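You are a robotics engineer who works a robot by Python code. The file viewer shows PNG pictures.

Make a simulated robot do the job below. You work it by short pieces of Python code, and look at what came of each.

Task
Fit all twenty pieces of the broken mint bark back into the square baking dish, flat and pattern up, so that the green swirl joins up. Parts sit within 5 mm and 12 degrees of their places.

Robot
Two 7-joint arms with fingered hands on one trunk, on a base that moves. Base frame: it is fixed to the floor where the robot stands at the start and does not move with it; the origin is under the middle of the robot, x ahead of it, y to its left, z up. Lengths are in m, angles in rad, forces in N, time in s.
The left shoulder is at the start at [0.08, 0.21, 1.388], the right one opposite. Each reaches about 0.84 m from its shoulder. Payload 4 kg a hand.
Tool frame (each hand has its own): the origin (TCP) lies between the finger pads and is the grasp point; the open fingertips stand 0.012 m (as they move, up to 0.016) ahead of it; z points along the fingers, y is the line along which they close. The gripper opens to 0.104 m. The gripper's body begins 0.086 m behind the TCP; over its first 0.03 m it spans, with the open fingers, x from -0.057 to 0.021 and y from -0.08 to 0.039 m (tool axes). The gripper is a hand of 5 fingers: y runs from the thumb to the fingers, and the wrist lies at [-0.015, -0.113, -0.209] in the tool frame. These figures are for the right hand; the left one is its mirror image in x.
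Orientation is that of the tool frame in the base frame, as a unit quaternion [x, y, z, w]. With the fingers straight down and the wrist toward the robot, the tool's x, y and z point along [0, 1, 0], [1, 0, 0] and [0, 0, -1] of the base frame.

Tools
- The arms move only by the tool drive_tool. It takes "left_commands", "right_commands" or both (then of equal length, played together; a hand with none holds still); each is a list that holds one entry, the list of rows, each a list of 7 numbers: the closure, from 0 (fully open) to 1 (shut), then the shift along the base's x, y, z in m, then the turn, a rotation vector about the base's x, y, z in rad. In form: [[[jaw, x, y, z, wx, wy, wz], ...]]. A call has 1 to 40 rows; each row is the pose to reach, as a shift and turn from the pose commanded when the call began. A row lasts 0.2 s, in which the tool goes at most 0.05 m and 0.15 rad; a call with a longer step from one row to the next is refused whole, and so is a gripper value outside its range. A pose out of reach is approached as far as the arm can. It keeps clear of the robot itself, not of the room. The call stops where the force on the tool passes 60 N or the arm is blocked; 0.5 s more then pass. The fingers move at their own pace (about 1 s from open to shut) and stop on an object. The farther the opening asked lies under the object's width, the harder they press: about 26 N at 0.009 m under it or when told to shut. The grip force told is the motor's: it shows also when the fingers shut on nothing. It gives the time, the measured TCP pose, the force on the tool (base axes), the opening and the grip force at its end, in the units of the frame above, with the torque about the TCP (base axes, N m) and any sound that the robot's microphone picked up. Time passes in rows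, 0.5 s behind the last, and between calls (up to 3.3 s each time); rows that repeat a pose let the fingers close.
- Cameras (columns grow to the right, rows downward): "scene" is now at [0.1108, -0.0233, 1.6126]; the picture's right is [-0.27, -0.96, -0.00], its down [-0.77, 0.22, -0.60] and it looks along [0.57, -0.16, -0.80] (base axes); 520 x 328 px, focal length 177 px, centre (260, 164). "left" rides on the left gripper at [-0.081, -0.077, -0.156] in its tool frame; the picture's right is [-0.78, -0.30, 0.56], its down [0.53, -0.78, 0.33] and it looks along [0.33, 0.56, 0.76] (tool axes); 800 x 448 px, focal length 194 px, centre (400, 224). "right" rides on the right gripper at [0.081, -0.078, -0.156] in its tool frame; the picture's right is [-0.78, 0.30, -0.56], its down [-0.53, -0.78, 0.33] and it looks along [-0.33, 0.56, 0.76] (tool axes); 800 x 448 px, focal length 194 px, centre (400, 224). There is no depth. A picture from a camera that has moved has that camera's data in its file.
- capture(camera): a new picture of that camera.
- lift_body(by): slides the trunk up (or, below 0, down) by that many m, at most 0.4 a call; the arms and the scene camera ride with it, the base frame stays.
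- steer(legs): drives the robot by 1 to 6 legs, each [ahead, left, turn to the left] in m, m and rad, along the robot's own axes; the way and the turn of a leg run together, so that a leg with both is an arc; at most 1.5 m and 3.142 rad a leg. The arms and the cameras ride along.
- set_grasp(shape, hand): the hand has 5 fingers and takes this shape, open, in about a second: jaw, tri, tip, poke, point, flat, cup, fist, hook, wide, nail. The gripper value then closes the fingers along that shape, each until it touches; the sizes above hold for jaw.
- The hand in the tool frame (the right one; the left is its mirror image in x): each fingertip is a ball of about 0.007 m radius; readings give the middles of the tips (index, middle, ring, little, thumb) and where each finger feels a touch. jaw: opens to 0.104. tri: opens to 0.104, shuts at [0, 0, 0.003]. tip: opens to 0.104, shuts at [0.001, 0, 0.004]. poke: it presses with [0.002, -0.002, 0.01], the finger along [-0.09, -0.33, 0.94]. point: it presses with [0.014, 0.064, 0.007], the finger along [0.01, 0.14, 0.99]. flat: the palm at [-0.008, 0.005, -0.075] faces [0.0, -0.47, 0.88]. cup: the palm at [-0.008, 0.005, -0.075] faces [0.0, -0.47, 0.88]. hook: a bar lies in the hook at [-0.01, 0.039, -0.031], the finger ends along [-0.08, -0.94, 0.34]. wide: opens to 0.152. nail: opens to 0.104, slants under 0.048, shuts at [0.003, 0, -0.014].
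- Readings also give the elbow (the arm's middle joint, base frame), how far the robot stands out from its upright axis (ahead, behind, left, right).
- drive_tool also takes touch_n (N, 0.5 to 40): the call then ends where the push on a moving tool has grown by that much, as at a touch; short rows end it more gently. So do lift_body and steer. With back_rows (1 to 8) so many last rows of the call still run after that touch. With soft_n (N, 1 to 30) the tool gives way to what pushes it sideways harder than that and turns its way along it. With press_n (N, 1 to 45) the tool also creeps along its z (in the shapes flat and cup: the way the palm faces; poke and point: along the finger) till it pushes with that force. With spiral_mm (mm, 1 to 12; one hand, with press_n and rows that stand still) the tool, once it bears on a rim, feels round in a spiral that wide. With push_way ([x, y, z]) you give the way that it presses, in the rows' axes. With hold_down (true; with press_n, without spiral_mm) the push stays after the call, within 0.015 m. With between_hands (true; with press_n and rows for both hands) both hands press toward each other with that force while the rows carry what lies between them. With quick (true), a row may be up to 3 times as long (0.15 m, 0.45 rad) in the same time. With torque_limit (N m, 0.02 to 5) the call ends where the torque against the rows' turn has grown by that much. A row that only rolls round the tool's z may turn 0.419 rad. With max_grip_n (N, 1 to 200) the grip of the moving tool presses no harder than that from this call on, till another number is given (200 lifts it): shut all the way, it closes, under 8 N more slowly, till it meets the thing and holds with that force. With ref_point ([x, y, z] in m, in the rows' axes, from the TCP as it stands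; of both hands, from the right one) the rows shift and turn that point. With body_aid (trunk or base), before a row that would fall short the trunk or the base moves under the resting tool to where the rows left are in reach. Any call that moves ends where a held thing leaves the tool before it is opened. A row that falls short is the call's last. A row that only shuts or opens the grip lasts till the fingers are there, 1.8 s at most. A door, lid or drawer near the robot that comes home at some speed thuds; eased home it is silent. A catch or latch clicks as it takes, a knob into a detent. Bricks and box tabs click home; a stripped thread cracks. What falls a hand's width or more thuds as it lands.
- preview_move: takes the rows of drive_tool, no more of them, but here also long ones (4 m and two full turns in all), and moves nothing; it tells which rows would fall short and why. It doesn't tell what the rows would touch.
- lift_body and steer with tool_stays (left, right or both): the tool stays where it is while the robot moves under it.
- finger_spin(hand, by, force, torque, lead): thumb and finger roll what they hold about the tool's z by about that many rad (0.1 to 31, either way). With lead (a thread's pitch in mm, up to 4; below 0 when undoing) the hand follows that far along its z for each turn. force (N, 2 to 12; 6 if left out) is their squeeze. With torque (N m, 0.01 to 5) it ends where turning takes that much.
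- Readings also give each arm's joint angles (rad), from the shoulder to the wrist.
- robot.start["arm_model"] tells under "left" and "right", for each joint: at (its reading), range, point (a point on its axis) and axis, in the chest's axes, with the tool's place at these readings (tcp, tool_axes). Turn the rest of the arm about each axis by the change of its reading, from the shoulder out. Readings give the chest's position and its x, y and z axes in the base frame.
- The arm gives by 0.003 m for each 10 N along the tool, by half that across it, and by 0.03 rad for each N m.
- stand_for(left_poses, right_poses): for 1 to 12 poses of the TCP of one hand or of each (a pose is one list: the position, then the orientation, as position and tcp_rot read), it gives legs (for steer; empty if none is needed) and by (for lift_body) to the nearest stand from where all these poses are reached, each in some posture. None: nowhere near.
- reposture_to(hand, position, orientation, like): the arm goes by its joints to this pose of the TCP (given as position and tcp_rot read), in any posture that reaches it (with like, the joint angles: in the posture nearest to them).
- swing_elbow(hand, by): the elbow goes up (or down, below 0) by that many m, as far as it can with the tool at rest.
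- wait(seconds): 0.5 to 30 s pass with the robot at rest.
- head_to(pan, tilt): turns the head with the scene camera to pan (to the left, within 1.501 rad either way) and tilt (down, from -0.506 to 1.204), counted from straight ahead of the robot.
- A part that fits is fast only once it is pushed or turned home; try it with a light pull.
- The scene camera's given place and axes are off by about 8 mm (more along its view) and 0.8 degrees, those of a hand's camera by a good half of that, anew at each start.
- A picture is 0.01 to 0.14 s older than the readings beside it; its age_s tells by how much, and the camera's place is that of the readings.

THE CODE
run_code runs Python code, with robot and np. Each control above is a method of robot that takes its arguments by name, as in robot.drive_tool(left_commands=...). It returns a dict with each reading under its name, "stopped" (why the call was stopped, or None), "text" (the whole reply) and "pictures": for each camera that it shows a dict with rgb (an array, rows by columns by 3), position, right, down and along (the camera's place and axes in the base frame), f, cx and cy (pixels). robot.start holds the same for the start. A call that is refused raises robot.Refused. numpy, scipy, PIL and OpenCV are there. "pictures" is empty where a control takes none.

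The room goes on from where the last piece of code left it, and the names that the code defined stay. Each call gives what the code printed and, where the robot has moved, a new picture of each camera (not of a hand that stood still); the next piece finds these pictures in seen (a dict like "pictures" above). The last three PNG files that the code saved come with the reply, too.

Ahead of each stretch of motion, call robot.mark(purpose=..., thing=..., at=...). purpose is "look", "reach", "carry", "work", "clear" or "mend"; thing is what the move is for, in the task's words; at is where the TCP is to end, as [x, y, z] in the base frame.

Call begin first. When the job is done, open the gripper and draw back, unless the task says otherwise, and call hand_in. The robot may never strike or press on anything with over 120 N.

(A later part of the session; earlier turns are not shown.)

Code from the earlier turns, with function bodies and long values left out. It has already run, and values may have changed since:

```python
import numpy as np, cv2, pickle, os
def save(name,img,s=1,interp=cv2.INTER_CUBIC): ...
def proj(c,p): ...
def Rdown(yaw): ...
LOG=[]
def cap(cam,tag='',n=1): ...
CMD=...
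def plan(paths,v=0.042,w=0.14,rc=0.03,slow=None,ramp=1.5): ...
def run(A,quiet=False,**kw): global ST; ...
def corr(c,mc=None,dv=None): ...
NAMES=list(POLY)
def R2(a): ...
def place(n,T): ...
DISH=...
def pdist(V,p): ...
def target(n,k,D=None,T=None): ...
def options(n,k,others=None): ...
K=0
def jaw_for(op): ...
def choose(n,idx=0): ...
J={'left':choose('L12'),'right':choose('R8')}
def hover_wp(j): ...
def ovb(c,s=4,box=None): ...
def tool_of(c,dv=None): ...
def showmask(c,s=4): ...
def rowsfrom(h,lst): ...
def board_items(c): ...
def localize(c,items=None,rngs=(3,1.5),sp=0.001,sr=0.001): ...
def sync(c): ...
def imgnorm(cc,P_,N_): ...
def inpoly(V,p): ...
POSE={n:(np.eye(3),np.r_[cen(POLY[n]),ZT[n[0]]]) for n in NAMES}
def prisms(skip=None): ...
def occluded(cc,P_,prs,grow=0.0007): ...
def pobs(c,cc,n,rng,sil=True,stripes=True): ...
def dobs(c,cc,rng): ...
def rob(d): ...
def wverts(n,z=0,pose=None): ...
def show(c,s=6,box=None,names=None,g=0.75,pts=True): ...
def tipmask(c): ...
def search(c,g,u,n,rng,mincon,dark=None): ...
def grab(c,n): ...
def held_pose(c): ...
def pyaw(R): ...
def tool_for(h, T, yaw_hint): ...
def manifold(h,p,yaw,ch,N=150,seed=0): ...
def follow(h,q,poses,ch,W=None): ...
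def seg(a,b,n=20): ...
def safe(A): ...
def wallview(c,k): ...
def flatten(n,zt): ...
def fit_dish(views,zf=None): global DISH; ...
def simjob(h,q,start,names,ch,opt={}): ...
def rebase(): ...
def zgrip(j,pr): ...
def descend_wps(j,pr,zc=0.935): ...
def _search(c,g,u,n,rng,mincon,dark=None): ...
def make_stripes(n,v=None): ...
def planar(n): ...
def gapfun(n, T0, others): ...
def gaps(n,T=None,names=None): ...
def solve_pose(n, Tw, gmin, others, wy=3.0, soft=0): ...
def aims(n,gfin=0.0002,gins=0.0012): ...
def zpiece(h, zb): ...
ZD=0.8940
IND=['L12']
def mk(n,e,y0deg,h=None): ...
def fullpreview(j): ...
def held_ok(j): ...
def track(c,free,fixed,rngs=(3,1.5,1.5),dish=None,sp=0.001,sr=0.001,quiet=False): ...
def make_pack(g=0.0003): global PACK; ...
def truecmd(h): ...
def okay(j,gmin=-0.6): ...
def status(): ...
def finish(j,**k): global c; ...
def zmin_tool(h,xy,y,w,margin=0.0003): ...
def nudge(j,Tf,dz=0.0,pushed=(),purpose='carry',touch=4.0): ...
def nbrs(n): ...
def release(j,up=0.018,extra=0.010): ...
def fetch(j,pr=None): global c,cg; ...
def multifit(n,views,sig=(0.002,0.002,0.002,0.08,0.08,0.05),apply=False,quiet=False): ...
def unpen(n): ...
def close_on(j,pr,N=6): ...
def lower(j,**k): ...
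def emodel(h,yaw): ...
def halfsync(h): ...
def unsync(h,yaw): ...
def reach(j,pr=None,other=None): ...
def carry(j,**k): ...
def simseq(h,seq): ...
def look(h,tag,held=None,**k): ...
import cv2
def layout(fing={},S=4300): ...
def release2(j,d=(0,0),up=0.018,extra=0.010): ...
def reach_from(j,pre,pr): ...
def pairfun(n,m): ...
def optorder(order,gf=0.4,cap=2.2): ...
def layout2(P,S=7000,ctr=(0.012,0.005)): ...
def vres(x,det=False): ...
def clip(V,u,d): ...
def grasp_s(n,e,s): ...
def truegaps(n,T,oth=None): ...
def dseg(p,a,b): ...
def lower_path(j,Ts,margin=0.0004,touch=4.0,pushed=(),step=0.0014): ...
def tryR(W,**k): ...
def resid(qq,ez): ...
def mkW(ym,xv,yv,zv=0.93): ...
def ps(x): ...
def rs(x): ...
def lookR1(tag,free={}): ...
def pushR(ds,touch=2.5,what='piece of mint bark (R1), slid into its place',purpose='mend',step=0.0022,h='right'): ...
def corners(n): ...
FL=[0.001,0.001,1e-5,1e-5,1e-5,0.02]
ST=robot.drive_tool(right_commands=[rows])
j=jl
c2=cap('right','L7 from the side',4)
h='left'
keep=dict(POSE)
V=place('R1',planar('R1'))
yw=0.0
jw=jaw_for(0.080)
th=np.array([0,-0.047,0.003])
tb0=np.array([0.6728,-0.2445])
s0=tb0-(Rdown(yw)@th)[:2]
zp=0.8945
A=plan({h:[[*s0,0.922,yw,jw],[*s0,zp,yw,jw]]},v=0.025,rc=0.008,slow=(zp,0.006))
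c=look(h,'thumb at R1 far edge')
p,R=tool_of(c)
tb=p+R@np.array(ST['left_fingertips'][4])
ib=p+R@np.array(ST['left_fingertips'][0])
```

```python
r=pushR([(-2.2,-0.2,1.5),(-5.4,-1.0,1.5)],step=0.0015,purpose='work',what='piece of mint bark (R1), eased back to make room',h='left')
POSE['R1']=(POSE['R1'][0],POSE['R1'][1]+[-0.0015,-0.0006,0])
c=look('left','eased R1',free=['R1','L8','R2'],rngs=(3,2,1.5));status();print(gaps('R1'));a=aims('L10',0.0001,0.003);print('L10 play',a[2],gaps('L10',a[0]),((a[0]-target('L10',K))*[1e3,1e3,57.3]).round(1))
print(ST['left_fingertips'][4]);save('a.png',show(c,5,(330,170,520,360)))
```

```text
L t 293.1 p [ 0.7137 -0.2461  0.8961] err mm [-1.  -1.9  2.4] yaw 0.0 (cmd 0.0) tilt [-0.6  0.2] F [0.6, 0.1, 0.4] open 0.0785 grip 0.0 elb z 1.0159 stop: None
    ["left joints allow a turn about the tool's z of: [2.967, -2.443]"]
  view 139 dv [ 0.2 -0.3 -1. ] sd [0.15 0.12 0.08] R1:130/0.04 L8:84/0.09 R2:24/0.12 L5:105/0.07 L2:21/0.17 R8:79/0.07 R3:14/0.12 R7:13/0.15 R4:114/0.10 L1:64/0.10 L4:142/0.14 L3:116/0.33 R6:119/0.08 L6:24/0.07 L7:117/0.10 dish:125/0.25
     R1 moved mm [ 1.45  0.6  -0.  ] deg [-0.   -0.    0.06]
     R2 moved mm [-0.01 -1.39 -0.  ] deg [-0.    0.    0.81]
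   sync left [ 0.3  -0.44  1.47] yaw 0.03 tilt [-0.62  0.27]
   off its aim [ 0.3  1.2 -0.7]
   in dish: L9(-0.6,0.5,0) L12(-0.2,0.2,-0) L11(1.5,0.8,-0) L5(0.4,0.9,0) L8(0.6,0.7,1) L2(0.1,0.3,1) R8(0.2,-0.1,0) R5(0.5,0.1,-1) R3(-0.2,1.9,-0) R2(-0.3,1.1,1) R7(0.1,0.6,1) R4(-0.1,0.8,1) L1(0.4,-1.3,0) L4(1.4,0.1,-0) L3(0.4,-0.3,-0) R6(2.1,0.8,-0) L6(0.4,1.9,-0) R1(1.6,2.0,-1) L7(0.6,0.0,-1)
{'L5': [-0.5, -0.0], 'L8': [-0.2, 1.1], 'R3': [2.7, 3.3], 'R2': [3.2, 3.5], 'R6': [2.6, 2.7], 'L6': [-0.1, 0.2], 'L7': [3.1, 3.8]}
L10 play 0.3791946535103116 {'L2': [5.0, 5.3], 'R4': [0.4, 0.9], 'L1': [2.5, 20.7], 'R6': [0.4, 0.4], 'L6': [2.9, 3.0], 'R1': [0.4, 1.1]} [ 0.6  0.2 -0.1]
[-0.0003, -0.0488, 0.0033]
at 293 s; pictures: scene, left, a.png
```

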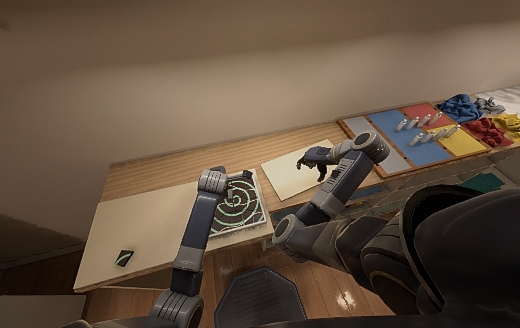

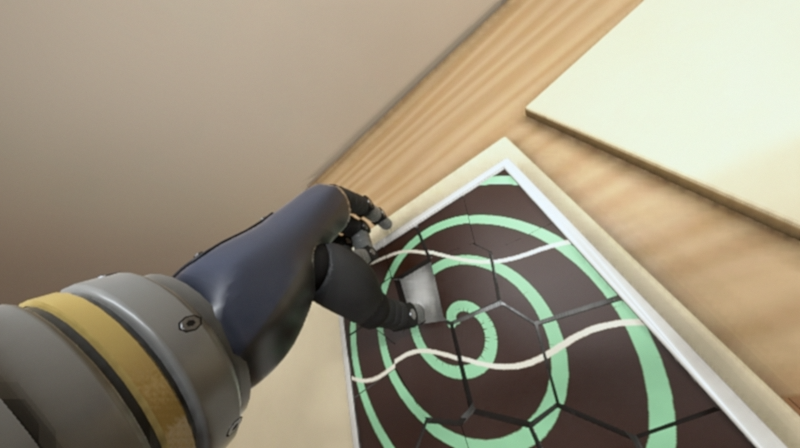

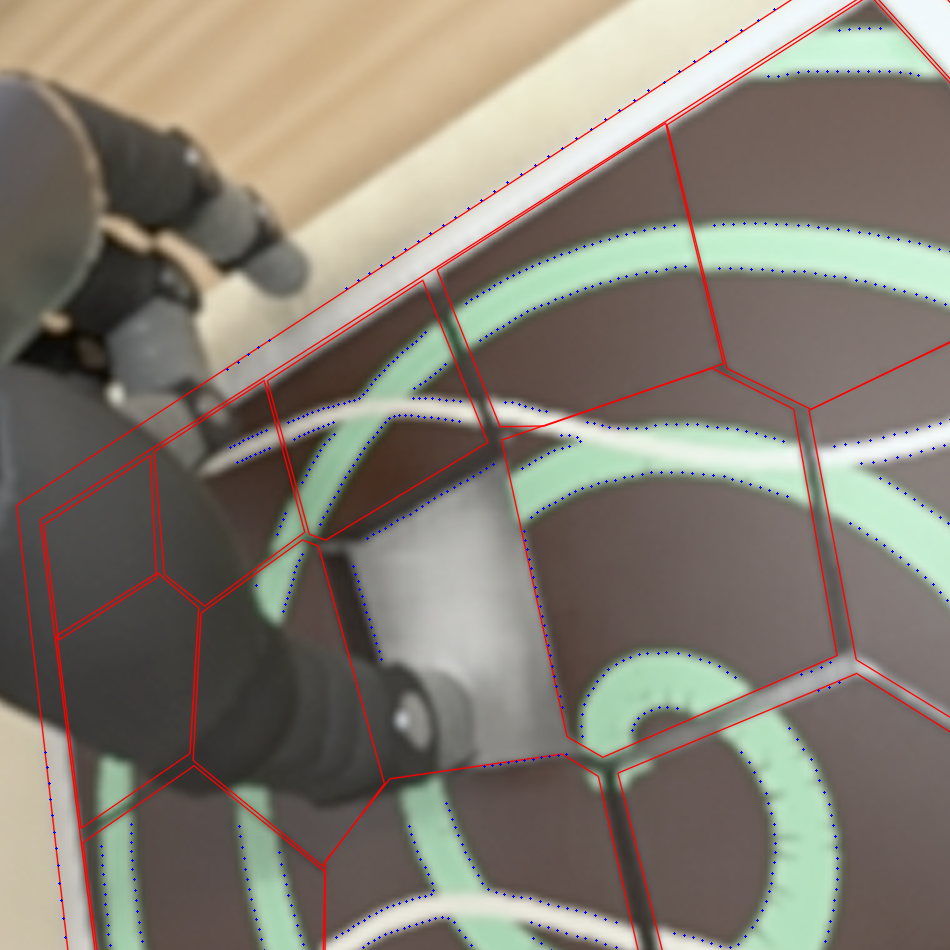

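```python
POSE['R2']=keep['R2']
r=pushR([(-2.9,-0.8,-1.0)],step=0.0015,purpose='work',what='piece of mint bark (R1), eased back to make room',h='left')
POSE['R1']=(POSE['R1'][0],POSE['R1'][1]+[-0.001,-0.0004,0])
c=look('left','eased R1',free=['R1','L8'],rngs=(3,2,1.5))
c2=cap('right','eased R1 from the side',4);track(c2,{'R2':FL},IND,quiet=True)
status();print(gaps('R1'));a=aims('L10',0.0001,0.003);print('L10 play',a[2],gaps('L10',a[0]),((a[0]-target('L10',K))*[1e3,1e3,57.3]).round(1))
p,R=tool_of(c);tb=p+R@np.array(ST['left_fingertips'][4]);print('thumb',tb.round(4),{m:round(pdist(place(m,planar(m)),tb[:2])*1e3,1) for m in['R1','L6','R6']});save('a.png',show(c,5,(330,170,520,360)))
```

```text
L t 294.0 p [ 0.7128 -0.2465  0.8951] err mm [ 0.7 -1.1  0.9] yaw 0.0 (cmd 0.1) tilt [-0.6  0.2] F [0.6, -0.2, 0.0] open 0.0785 grip 0.2 elb z 1.0109 stop: None
    ["left joints allow a turn about the tool's z of: [3.142, -2.443]"]
  view 140 dv [-0.3 -0.1  0.4] sd [0.14 0.12 0.08] R1:127/0.04 L8:88/0.08 L5:106/0.07 L2:12/0.12 R8:79/0.06 R5:5/0.19 R3:17/0.09 R2:23/0.12 R7:13/0.13 R4:114/0.09 L1:64/0.12 L4:143/0.12 L3:117/0.30 R6:115/0.09 L6:20/0.03 L7:115/0.11 dish:124/0.32
     R1 moved mm [-1.1  0.   0. ] deg [-0. -0.  1.]
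   sync left [ 0.62 -0.92  0.19] yaw 0.01 tilt [-0.74  0.25]
   off its aim [ 1.   0.5 -0.5]
   in dish: L9(-0.6,0.5,0) L12(-0.2,0.2,-0) L11(1.5,0.8,-0) L5(0.4,0.9,0) L8(0.4,0.8,0) L2(0.0,0.3,1) R8(0.2,-0.1,0) R5(0.5,0.1,-1) R3(-0.2,1.9,-0) R2(-0.3,2.0,-0) R7(0.1,0.6,1) R4(-0.1,0.8,1) L1(0.4,-1.3,0) L4(1.4,0.1,-0) L3(0.4,-0.3,-0) R6(2.1,0.9,-0) L6(0.4,1.9,-0) R1(-0.5,1.6,-0) L7(0.6,0.1,-1)
{'L5': [0.8, 0.9], 'L8': [-0.2, 0.4], 'R3': [1.0, 1.1], 'R2': [0.9, 0.9], 'R6': [3.7, 3.7], 'L6': [2.2, 2.2], 'L7': [2.5, 2.6]}
L10 play 1.327263233167286 {'L2': [5.1, 8.8], 'R4': [1.3, 1.9], 'L1': [4.0, 22.1], 'R6': [1.3, 1.3], 'L6': [1.7, 1.8], 'R1': [1.3, 1.6]} [-0.3  1.5 -0. ]
thumb [ 0.6638 -0.2467  0.8917] {'R1': np.float64(6.6), 'L6': np.float64(13.9), 'R6': np.float64(20.2)}
at 294 s; pictures: scene, a.png
```

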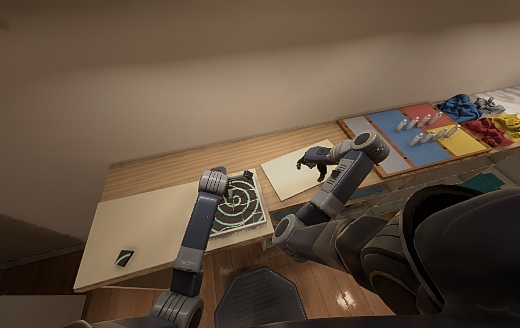

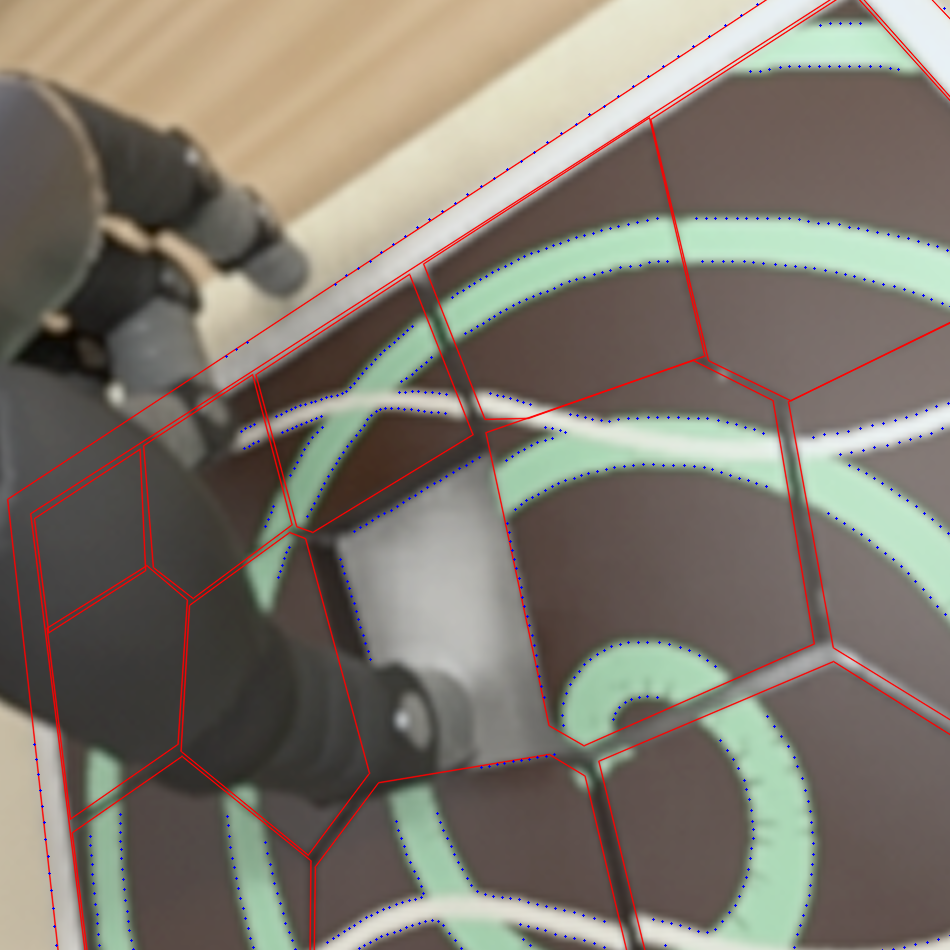

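```python
j=mk('L10',(0,2),-26);h='left';pr=0.0036;J[h]=j
p0=CMD[h]['p'].copy();unsync(h,j['y0']);p=CMD[h]['p'].copy();y=CMD[h]['yaw'];zg=zgrip(j,pr)-0.0004
pre=np.array([[*(p+np.array(d)*1e-3),y,jw] for d in((-1.0,-0.5,0),(1.5,0,0.5))])
save_=dict(CMD[h]);CMD[h]=dict(p=pre[-1,:3].copy(),yaw=y,jaw=jw)
B=plan({h:[[p[0]+0.002,p[1],0.93,y,jw],[*j['xy'],0.93,j['y0'],j['jaw']],[*j['xy'],zg,j['y0'],j['jaw']]]},rc=0.014,slow=(zg,0.006))[h];CMD[h]=save_
A={h:np.vstack([pre,B])};safe(A);print(A[h][:7].round(4))
robot.mark(purpose='reach',thing='piece of mint bark (L10)',at=[*map(float,A[h][-1,:3])])
r=run(A);assert not r['stopped']
POSE['R1']=(POSE['R1'][0],POSE['R1'][1]+[-0.0004,-0.0002,0])
c2=cap('right','hole from the side',4);track(c2,{m:FL for m in['R1','R2','L8']},IND);status();print('L10 play',aims('L10',0.0001,0.003)[2])
cg=close_on(j,pr);im0=show(cg,5);c=cg
if held_ok(j): c=carry(j,zc=0.924);held_ok(j)
save('a.png',np.hstack([im0,show(c,5)]));status();print(gaps('L10'),aims('L10',0.0001,0.003)[2:])
```

```text
[[ 0.711  -0.2472  0.8949  0.0015  0.2308]
 [ 0.7135 -0.2467  0.8954  0.0015  0.2308]
 [ 0.7136 -0.2467  0.8997  0.0015  0.2308]
 [ 0.7138 -0.2466  0.9179  0.0015  0.2308]
 [ 0.7034 -0.2231  0.93   -0.0281  0.2456]
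 [ 0.6892 -0.1915  0.93   -0.0677  0.2655]
 [ 0.675  -0.1599  0.93   -0.1073  0.2854]]
L t 299.0 p [0.5505 0.1165 0.8849] err mm [-0.7  1.3 -1.9] yaw -26.0 (cmd -25.9) tilt [-0.2  0.1] F [0.0, -0.1, 0.0] open 0.0566 grip 0.1 elb z 1.0092 stop: None
    ["left joints allow a turn about the tool's z of: [0.349, -2.618]"]
  view 142 dv [-1.5  0.7 -0.2] sd [0.14 0.1  0.16] R1:130/0.10 R2:127/0.21 L8:99/0.05 L9:23/0.08 L12:41/0.07 L11:57/0.07 L5:104/0.07 L2:47/0.16 R8:77/0.04 R5:81/0.05 R3:140/0.12 R7:75/0.06 R4:94/0.07 L1:64/0.05 L4:140/0.10 L3:121/0.06 R6:108/0.07 L6:85/0.05 L7:115/0.09
     R1 moved mm [-0.42 -0.05 -0.  ] deg [-0.   -0.    0.43]
   in dish: L9(-0.6,0.5,0) L12(-0.2,0.2,-0) L11(1.5,0.8,-0) L5(0.4,0.9,0) L8(0.5,0.9,0) L2(0.0,0.3,1) R8(0.2,-0.1,0) R5(0.5,0.1,-1) R3(-0.2,1.9,-0) R2(-0.3,2.0,0) R7(0.1,0.6,1) R4(-0.1,0.8,1) L1(0.4,-1.3,0) L4(1.4,0.1,-0) L3(0.4,-0.3,-0) R6(2.1,0.9,-0) L6(0.4,1.9,-0) R1(-1.3,1.4,0) L7(0.6,0.1,-1)
L10 play 1.485555576860739
   sync left [ 0.19  0.72 -0.46] yaw -0.05 tilt [-0.2   0.08]
   off grasp mm [-0.2 -0.7  0.9]
L t 300.6 p [0.551  0.1159 0.8867] err mm [-0.4  0.  -0.5] yaw -26.0 (cmd -26.0) tilt [-0.2  0. ] F [-0.1, -0.2, 0.7] open 0.0373 grip 6.2 elb z 1.0086 stop: None
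    ['left_touch: [[-0.0003, 0.0208, 0.0039], -, -, -, [-0.0011, -0.0231, 0.0036]]', "left joints allow a turn about the tool's z of: [0.349, -2.618]"]
   tips [0.0001, 0.0263, 0.0033] [-0.0001, -0.0289, 0.0029]
  view 144 dv [0.4 1.  0.1] sd [0.55 0.56 0.3 ] L10:123/0.08 L9:17/0.07 L11:54/0.08 L5:30/0.05
     L10 moved mm [-0.45  0.55 -0.  ] deg [-0.    0.   -0.33]
   sync left [-0.02  0.2  -0.61] yaw -0.08 tilt [-0.11  0.13]
   in hand [-1.3  0.5  0.8]
   protrusion 3.0
   hold: opening-width -7.0 OK
L t 304.5 p [ 0.6812 -0.2513  0.9131] err mm [0.6 0.1 1.6] yaw -5.4 (cmd -5.0) tilt [-0.2  0.1] F [0.5, -0.5, -0.7] open 0.0376 grip 6.1 elb z 1.0125 stop: None
    ['left_touch: [[-0.0008, 0.0205, 0.0038], -, -, -, [-0.0012, -0.0229, 0.0045]]', "left joints allow a turn about the tool's z of: [3.665, -2.793]"]
   elbow [0.3308, -0.0794, 1.0125] [-0.773, 0.206, 0.202, 1.684, -0.326, -1.307, 0.459]
  view 145 dv [ 0.5 -1.4  1.2] sd [0.13 0.13 0.07] L12:21/0.02 L5:59/0.05 L8:99/0.06 R8:79/0.08 R5:87/0.18 R3:82/0.11 R2:101/0.14 R7:72/0.21 R4:37/0.13 L1:64/0.06 L4:143/0.09 L3:122/0.18 R6:112/0.09 L6:22/0.12 R1:113/0.05 L7:115/0.05 L10:86/0.11 dish:141/0.29
     L10 moved mm [-0.26 -0.3   0.3 ] deg [ 0.51 -1.39  0.18]
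   sync left [0.21 0.43 0.39] yaw -0.33 tilt [-0.32  0.17]
   off its aim [0.4 0.5 0.5]
   in hand [-1.6  0.3  0.7]
   turned in hand [-1.3  0.6 -0.2] tilt [-1.2 -0.6]
   hold: opening-width -6.7 OK
   in dish: L9(-0.6,0.5,0) L12(-0.2,0.2,-0) L11(1.5,0.8,-0) L5(0.4,0.9,0) L8(0.6,0.8,0) L2(0.0,0.3,1) R8(0.2,-0.1,0) R5(0.5,0.2,-1) R3(-0.2,1.8,-0) R2(-0.3,2.1,-0) R7(0.1,0.6,1) R4(-0.0,0.8,1) L1(0.5,-1.3,0) L4(1.3,0.1,-0) L3(0.4,-0.3,-0) R6(2.1,0.9,-0) L6(0.4,1.9,-0) R1(-1.3,1.4,0) L7(0.6,0.0,-1)
{'L2': [5.0, 8.8], 'R4': [1.2, 1.9], 'L1': [3.9, 22.1], 'R6': [1.2, 1.5], 'L6': [1.8, 1.8], 'R1': [2.2, 2.3]} (np.float64(1.486136538627219), np.float64(0.09999999663617697))
at 304 s; pictures: scene, left, a.png
```

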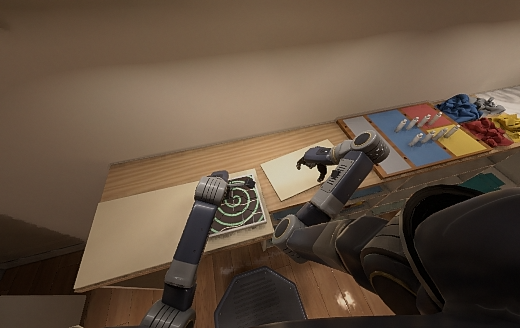

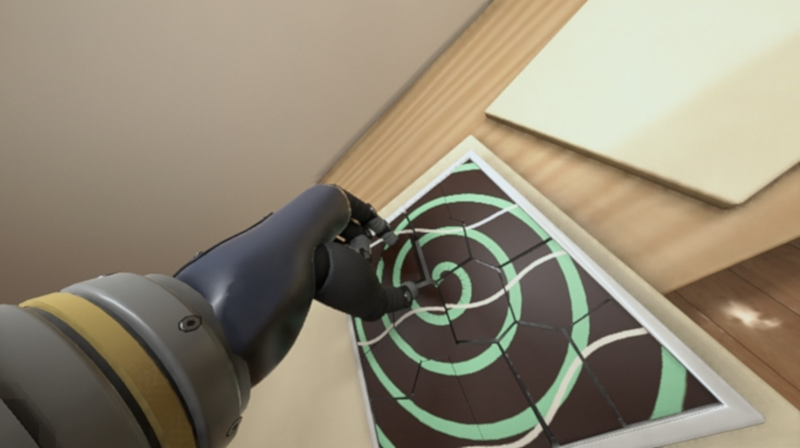

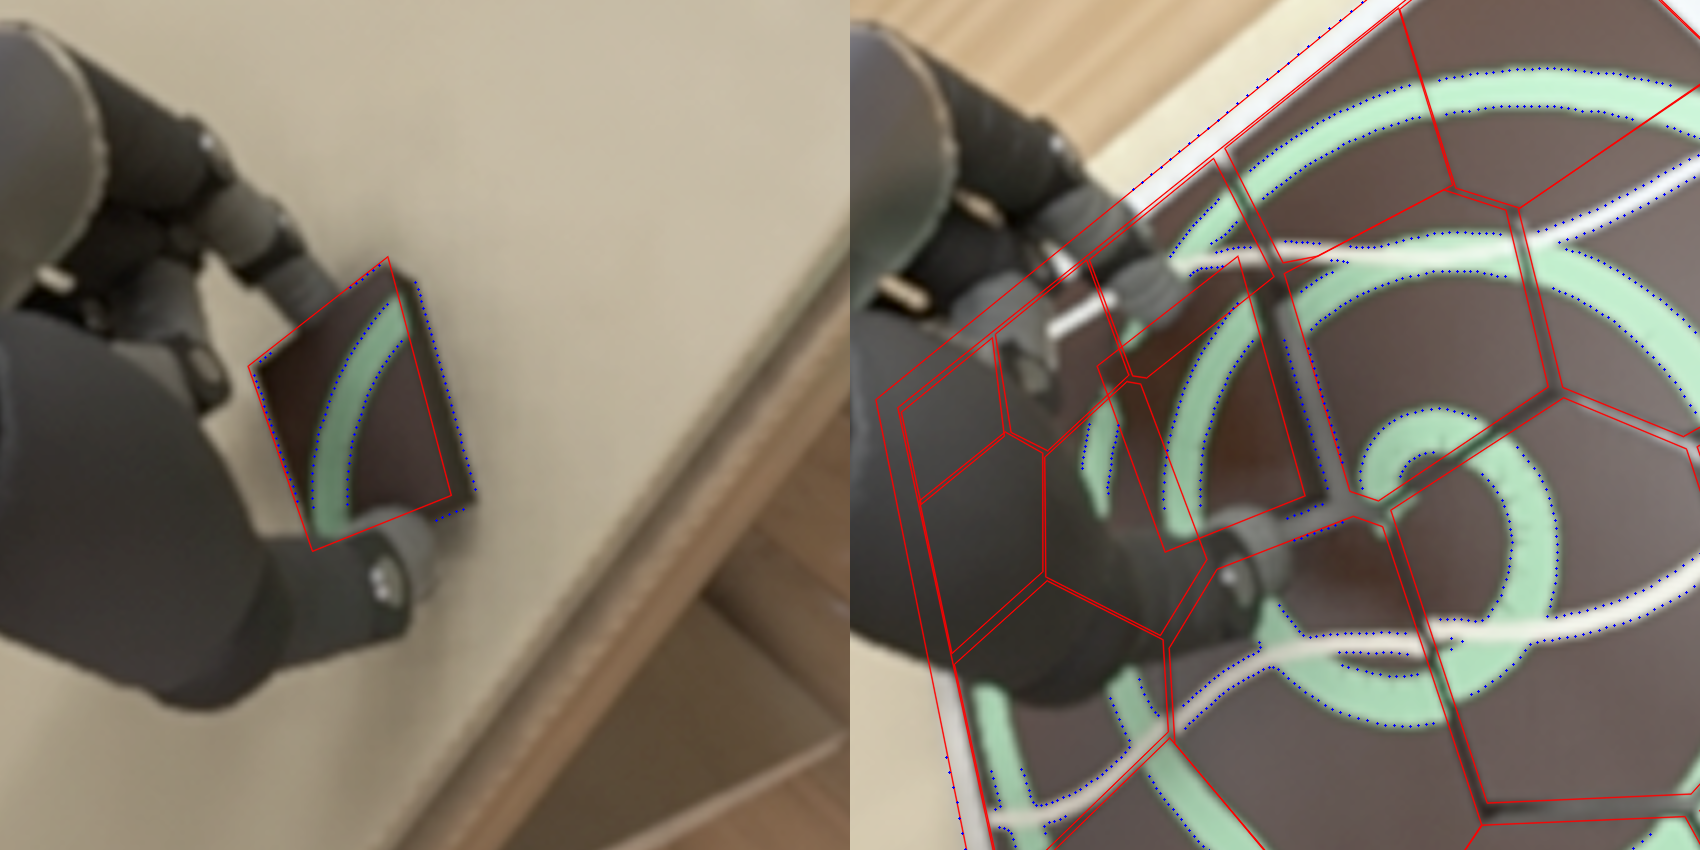

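```python
Ti=aims('L10',0.0015,0.003)[0]
done=finish(j,Ti=Ti,Tf=Ti,margin=0.0002,pushed=[])
if done:
    c2=cap('right','L10 from the side',4);track(c2,{},IND,quiet=True);multifit('L10',[len(LOG)-2,len(LOG)-1])
```

```text
clear in 1.30 fin 0.30 correction [-0.1  0.4] 0.3 deg slide [0. 0.] z 0.9047 depth under tops 2.2
L t 305.4 p [ 0.6802 -0.2513  0.905 ] err mm [-0.4 -0.5  0.3] yaw -4.8 (cmd -5.1) tilt [-0.4  0.1] F [-1.0, 0.2, 0.3] open 0.0376 grip 6.1 elb z 1.0125 stop: None
    ['left_touch: [[-0.0005, 0.0211, 0.0038], -, -, -, [-0.0007, -0.023, 0.0037]]', "left joints allow a turn about the tool's z of: [3.665, -2.793]"]
  view 146 dv [ 0.2 -0.7  1.3] sd [0.13 0.13 0.07] L12:18/0.05 L5:53/0.05 L8:99/0.08 L2:4/0.10 R8:79/0.08 R5:87/0.20 R3:71/0.11 R2:82/0.13 R7:71/0.24 R4:40/0.11 L1:64/0.07 L4:143/0.09 L3:119/0.16 R6:95/0.10 L6:17/0.09 R1:99/0.05 L7:115/0.05 L10:59/0.11 dish:136/0.33
     L10 moved mm [0.09 0.18 0.13] deg [ 1.02 -1.7   0.24]
   sync left [ 0.18 -0.19 -0.04] yaw 0.21 tilt [-0.39  0.1 ]
   off its aim [0.5 0.1 0.2]
   in hand [-1.4  0.4  0.9]
   turned in hand [-1.6  1.2 -0.3] tilt [-1.5 -1.1]
   gaps {'L2': [5.1, 8.4], 'R4': [1.4, 1.6], 'L1': [3.8, 22.4], 'R6': [1.4, 1.8], 'L6': [1.3, 1.9], 'R1': [2.1, 2.5]} bottom 0.8915
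   check: gap 1.3 tilt 1.8 bottom 0.8924 OK
L t 307.2 p [ 0.6796 -0.2534  0.9225] err mm [-1.2 -2.4 -0.2] yaw -4.8 (cmd -4.9) tilt [-0.2  0.1] F [-0.5, 0.4, 0.0] open 0.0551 grip 0.0 elb z 1.0116 stop: None
    ["left joints allow a turn about the tool's z of: [3.665, -2.793]"]
  view 147 dv [ 0.  -0.6 -1.7] sd [0.15 0.15 0.08] L10:63/0.12 L12:27/0.04 L5:52/0.05 L8:99/0.05 L2:23/0.25 R8:79/0.07 R5:85/0.13 R3:82/0.10 R2:120/0.13 R7:74/0.22 R4:68/0.07 L1:64/0.05 L4:143/0.09 L3:123/0.16 R6:95/0.10 L6:38/0.10 R1:71/0.04 L7:115/0.05 dish:146/0.31
     L10 moved mm [-0.17  0.75  0.  ] deg [ 0.   -0.    0.02]
   sync left [-0.03 -1.44 -1.66] yaw -0.01 tilt [-0.27  0.13]
   off its aim [ 0.4 -1.4 -1.8]
   gaps {'L2': [5.3, 8.6], 'R4': [1.3, 1.6], 'L1': [4.3, 23.0], 'R6': [2.1, 2.6], 'L6': [0.6, 1.4], 'R1': [1.8, 2.2]}
   in dish: L9(-0.6,0.5,0) L12(-0.2,0.2,-0) L11(1.5,0.8,-0) L5(0.4,0.9,0) L8(0.5,0.8,0) L2(0.1,0.4,1) R8(0.2,-0.1,0) R5(0.6,0.1,-1) R3(-0.2,1.8,-0) R2(-0.3,2.3,-0) R7(0.1,0.5,1) R4(-0.2,1.1,1) L1(0.4,-1.3,0) L4(1.4,0.1,-0) L3(0.4,-0.3,-0) R6(2.1,0.8,-0) L6(0.4,2.1,-0) R1(-1.2,1.4,0) L7(0.6,0.1,-1) L10(-0.4,2.4,1)
   L10 off [-0.5  2.7] 1.1 deg top -0.0 tilt [-0.8 -0.8] sd z 0.16 tilt 0.8 [(147, 63, 0.09), (148, 63, 0.05)]
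at 307 s; pictures: scene, left, a.png
```

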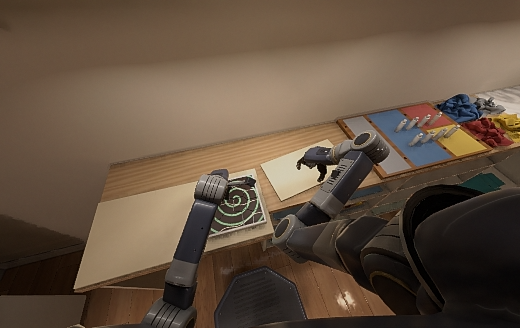

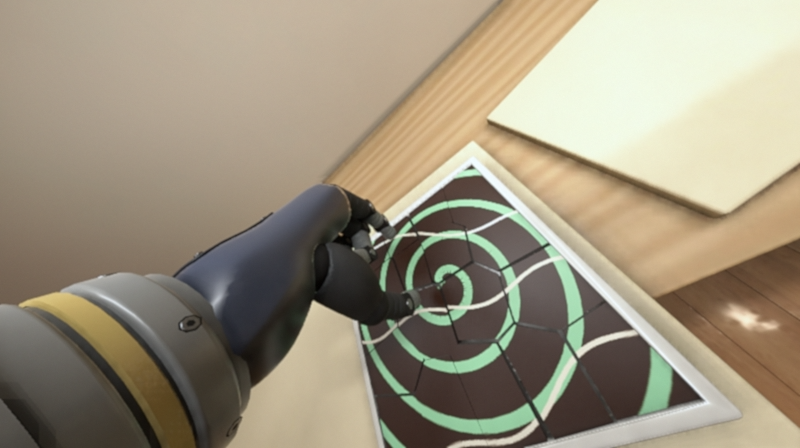

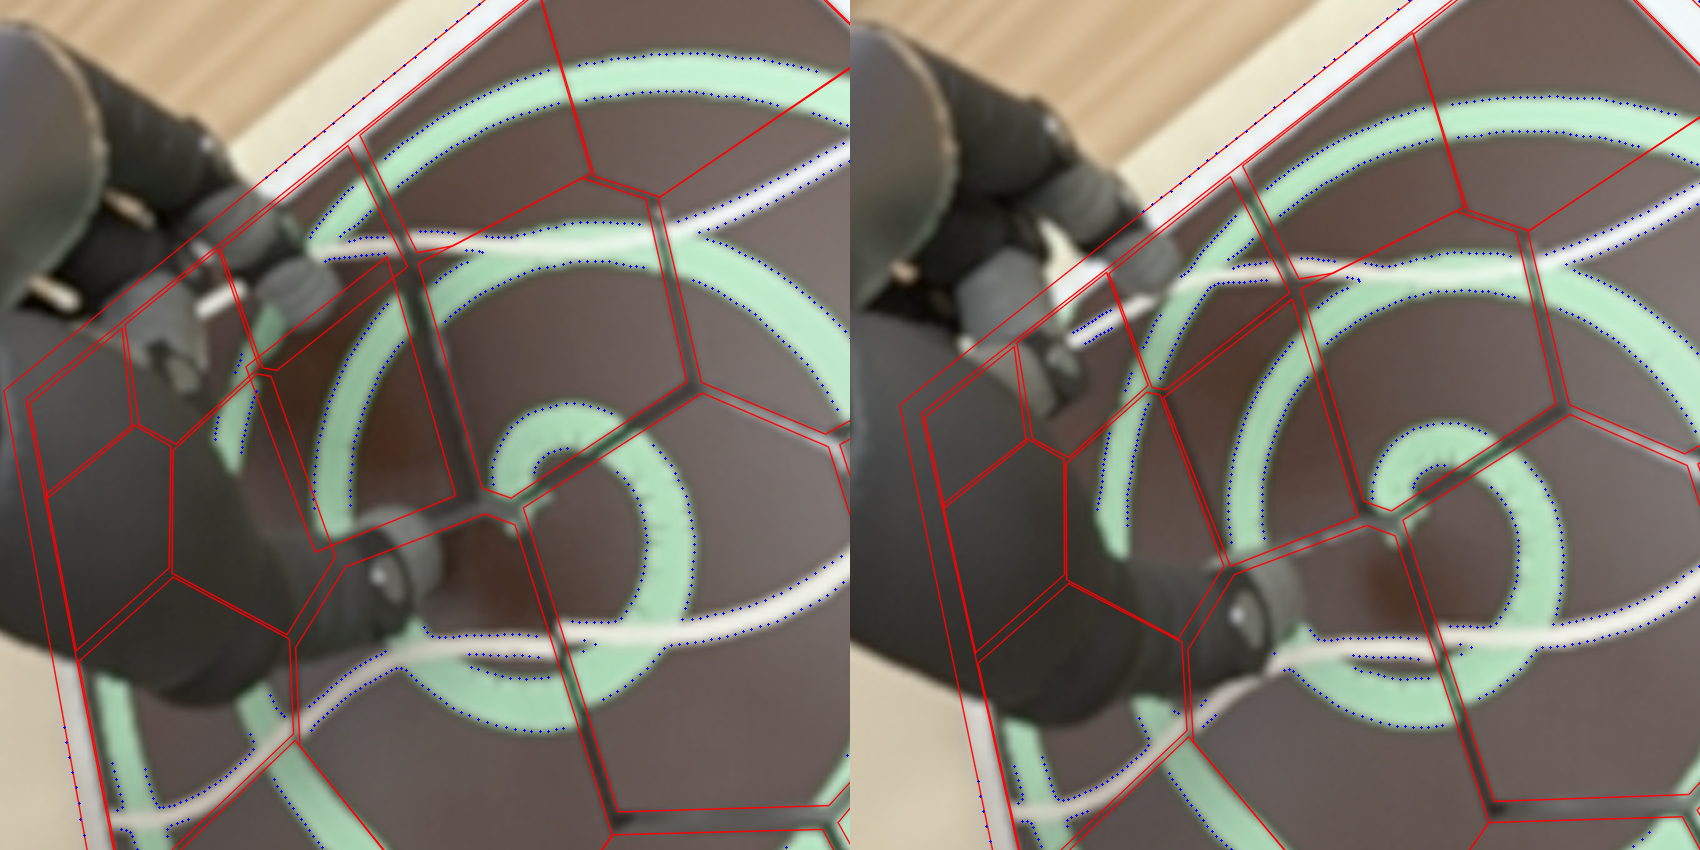

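```python
h='left';p=CMD[h]['p'].copy();pe=[0.63,-0.02,0.985]
A=plan({h:[[p[0],p[1]+0.005,0.945,CMD[h]['yaw'],CMD[h]['jaw']],[*pe,np.radians(-35),jaw_for(0.07)]]},rc=0.02);safe(A)
robot.mark(purpose='clear',thing='the dish',at=pe)
r=run(A)
cl=cap('left','final',6);track(cl,{},IND,dish=[0.0005,0.0005,0.003]);cr=cap('right','final',6);track(cr,{},IND,dish=[0.0005,0.0005,0.003])
vs=[147,cl['id'],cr['id']];FIN={}
for n in NAMES:FIN[n]=multifit(n,vs)
print(DISH)
def rectify(c,S=4200,half=0.115):
    cc=corr(c);g=np.arange(-half,half,1/S);X,Y=np.meshgrid(-g,-g,indexing='ij');P=np.stack([X,Y],-1).reshape(-1,2)@R2(DISH['yaw']).T+DISH['c']
    u=proj(cc,np.c_[P,np.full(len(P),ZD)]).reshape(len(g),len(g),2).astype(np.float32)-0.5
    return cv2.remap(((c['rgb']/255.)**0.75*255).astype(np.uint8),u[...,0],u[...,1],cv2.INTER_CUBIC)
save('a.png',np.hstack([rectify(cl,3600),rectify(cr,3600)]))
```

```text
L t 309.3 p [ 0.6299 -0.0174  0.987 ] err mm [-0.1  2.6  2. ] yaw -34.8 (cmd -35.0) tilt [-0.5  0.1] F [0.6, 0.7, 0.9] open 0.0722 grip 0.0 elb z 1.0141 stop: None
    ["left joints allow a turn about the tool's z of: [0.349, -4.538]"]
  view 149 dv [-0.1 -0.2  0.6] sd [0.14 0.11 0.16] L9:14/0.16 L12:70/0.10 L11:55/0.19 L5:96/0.14 L8:99/0.04 L2:49/0.43 R8:77/0.11 R5:82/0.17 R3:140/0.04 R2:132/0.07 R7:75/0.08 R4:78/0.19 L1:64/0.07 L4:131/0.14 L3:121/0.10 R6:88/0.06 L6:61/0.11 R1:109/0.16 L7:109/0.15 L10:63/0.05 dish:130/0.13
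     dish moved [-0.53  0.06] 0.02
  view 150 dv [-0.3 -0.4 -0.1] sd [0.14 0.1  0.15] L9:14/0.10 L12:39/0.06 L11:57/0.07 L5:104/0.07 L8:99/0.06 L2:48/0.15 R8:76/0.04 R5:81/0.05 R3:140/0.10 R2:128/0.20 R7:75/0.06 R4:82/0.09 L1:64/0.05 L4:141/0.09 L3:121/0.07 R6:92/0.05 L6:61/0.04 R1:122/0.10 L7:115/0.09 L10:63/0.03 dish:110/0.15
     dish moved [-0.11 -0.54] 0.04
   L1  off [ 0.7 -1.4] 0.5 deg top +0.3 tilt [-0.5 -0.9] sd z 0.19 tilt 0.8 [(147, 64, 0.06), (149, 64, 0.06), (150, 64, 0.06)]
   L2  off [0.3 1.1] 1.2 deg top +0.1 tilt [-1.1  1.5] sd z 0.17 tilt 0.9 [(147, 23, 0.26), (149, 48, 0.35), (150, 48, 0.15)]
   L3  off [0.9 0.2] -0.3 deg top +0.0 tilt [ 0.1 -0.2] sd z 0.04 tilt 0.2 [(147, 123, 0.21), (149, 121, 0.1), (150, 121, 0.08)]
   L4  off [1.9 0.6] -0.1 deg top -0.0 tilt [-0.2 -0.2] sd z 0.04 tilt 0.2 [(147, 143, 0.09), (149, 131, 0.1), (150, 141, 0.09)]
   L5  off [1.1 1.4] 0.1 deg top +0.0 tilt [ 0.3 -0. ] sd z 0.05 tilt 0.2 [(147, 52, 0.06), (149, 96, 0.14), (150, 104, 0.08)]
   L6  off [0.2 2.9] 0.6 deg top -0.0 tilt [-0.1 -0.4] sd z 0.10 tilt 0.7 [(147, 38, 0.06), (149, 61, 0.12), (150, 61, 0.03)]
   L7  off [1.2 0.6] -0.6 deg top -0.0 tilt [-0. -0.] sd z 0.06 tilt 0.4 [(147, 115, 0.05), (149, 109, 0.15), (150, 115, 0.08)]
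   L8  off [1.5 1.5] 0.1 deg top +0.0 tilt [-0.1  0.1] sd z 0.03 tilt 0.2 [(147, 99, 0.04), (149, 99, 0.04), (150, 99, 0.07)]
   L9  off [0.1 1.3] 0.4 deg top -0.1 tilt [0.3 0.8] sd z 0.20 tilt 1.3 [(149, 14, 0.02), (150, 14, 0.03)]
   L10 off [-0.1  3.3] 1.3 deg top +0.1 tilt [-0.8 -0.8] sd z 0.09 tilt 0.7 [(147, 63, 0.09), (149, 62, 0.05), (150, 63, 0.05)]
   L11 off [2.3 1.5] -0.2 deg top -0.0 tilt [0.3 0.8] sd z 0.07 tilt 0.9 [(149, 55, 0.06), (150, 57, 0.03)]
   L12 off [0.4 0.6] -0.2 deg top +0.0 tilt [0.1 0.1] sd z 0.05 tilt 0.2 [(147, 26, 0.05), (149, 70, 0.11), (150, 39, 0.07)]
   R1  off [-0.6  1.9] 0.0 deg top +0.0 tilt [-0.   0.3] sd z 0.07 tilt 0.4 [(147, 71, 0.05), (149, 109, 0.14), (150, 121, 0.1)]
   R2  off [0.3 3.3] -0.7 deg top +0.0 tilt [-0. -0.] sd z 0.07 tilt 0.4 [(147, 120, 0.12), (149, 132, 0.07), (150, 128, 0.21)]
   R3  off [0.4 2.3] -0.3 deg top +0.0 tilt [-0.   0.1] sd z 0.05 tilt 0.2 [(147, 82, 0.1), (149, 140, 0.03), (150, 140, 0.1)]
   R4  off [0.5 1.3] 0.8 deg top +0.2 tilt [-2.2 -1. ] sd z 0.13 tilt 0.6 [(147, 68, 0.07), (149, 78, 0.21), (150, 82, 0.09)]
   R5  off [1.1 0.6] -0.6 deg top +0.0 tilt [-0.1  0.1] sd z 0.05 tilt 0.4 [(147, 102, 0.14), (149, 92, 0.19), (150, 81, 0.05)]
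   R6  off [2.6 1.1] -0.4 deg top +0.1 tilt [0.  0.1] sd z 0.08 tilt 0.3 [(147, 94, 0.09), (149, 88, 0.04), (150, 92, 0.05)]
   R7  off [0.6 1.3] 0.9 deg top -0.0 tilt [0.4 0.1] sd z 0.06 tilt 0.3 [(147, 78, 0.2), (149, 75, 0.08), (150, 75, 0.06)]
   R8  off [0.7 0.2] 0.4 deg top -0.0 tilt [ 0.1 -0.3] sd z 0.08 tilt 0.3 [(147, 78, 0.07), (149, 81, 0.12), (150, 76, 0.05)]
{'c': array([ 0.63933296, -0.26342268]), 'yaw': np.float64(-0.017376638276490115), 'a': np.float64(0.09964040519869305), 'b': np.float64(0.10662985441403056), 'zf': np.float64(0.8829185043449062), 'zr': np.float64(0.8952694852535207)}
at 309 s; pictures: scene, left, a.png
```

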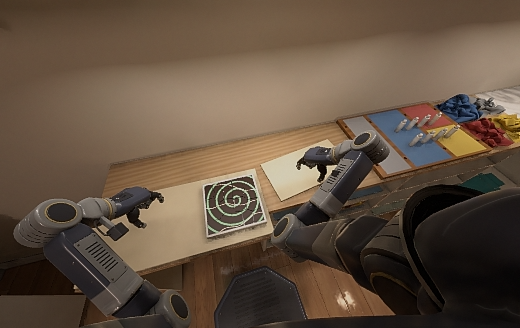

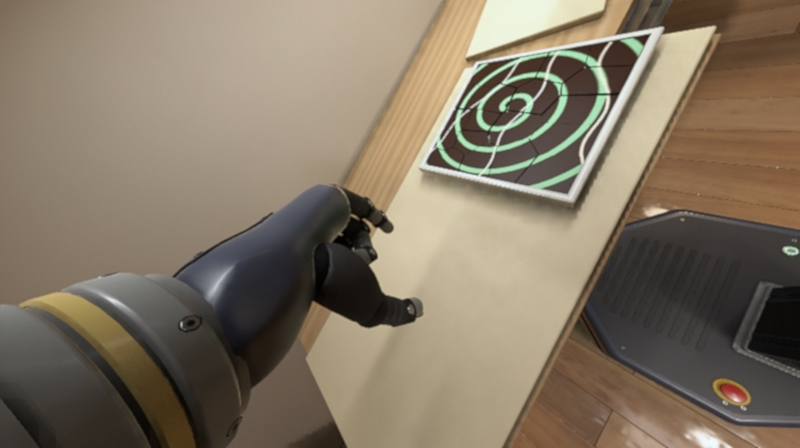

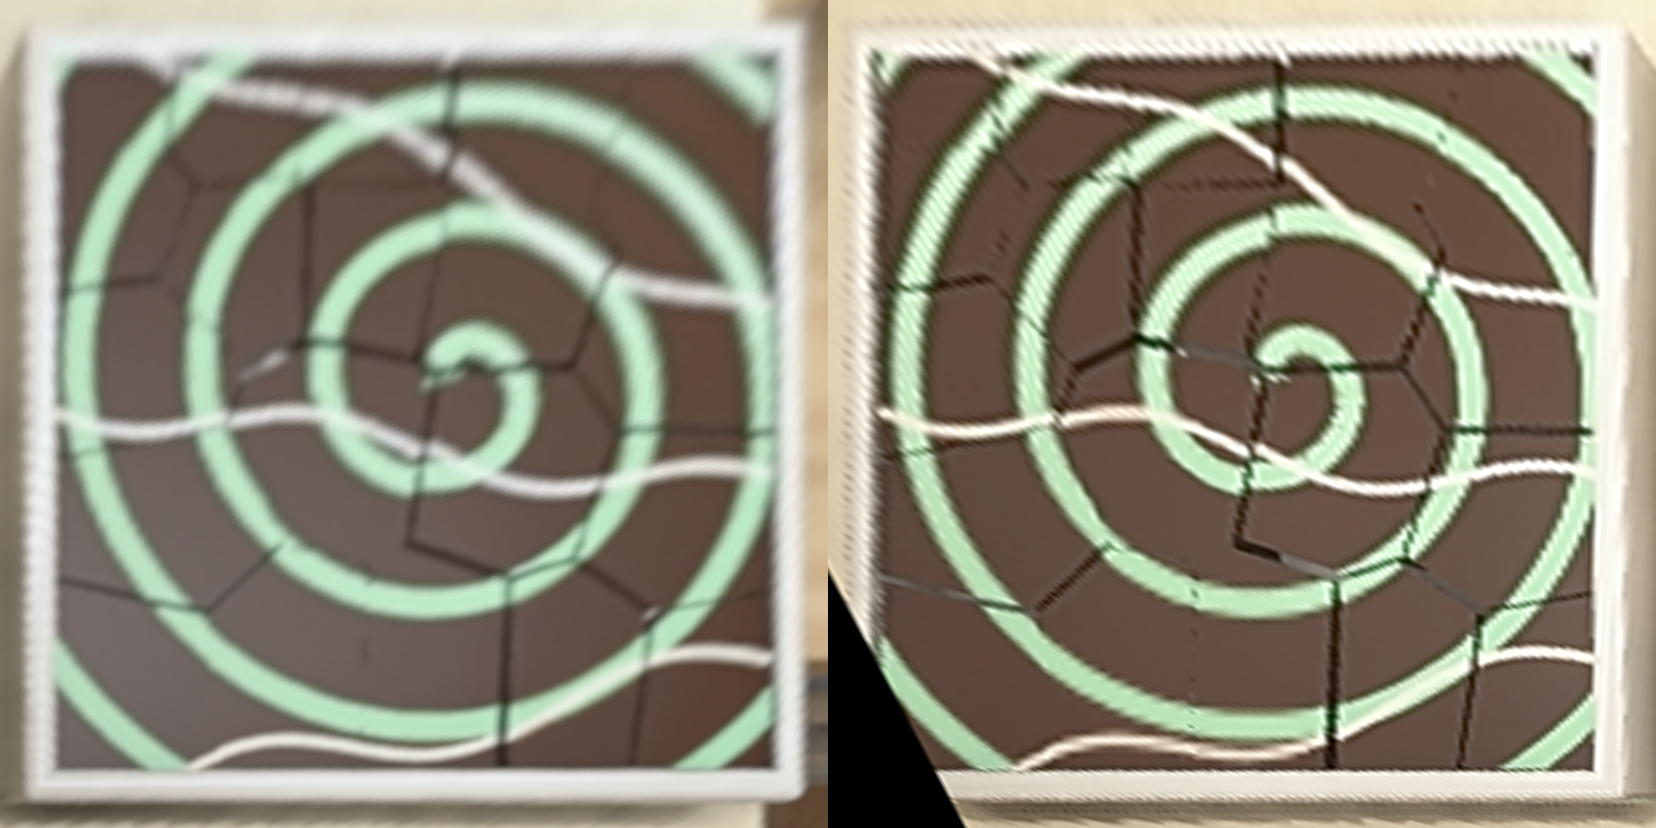

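Request:
hand_in()

```text
Handed in.
```

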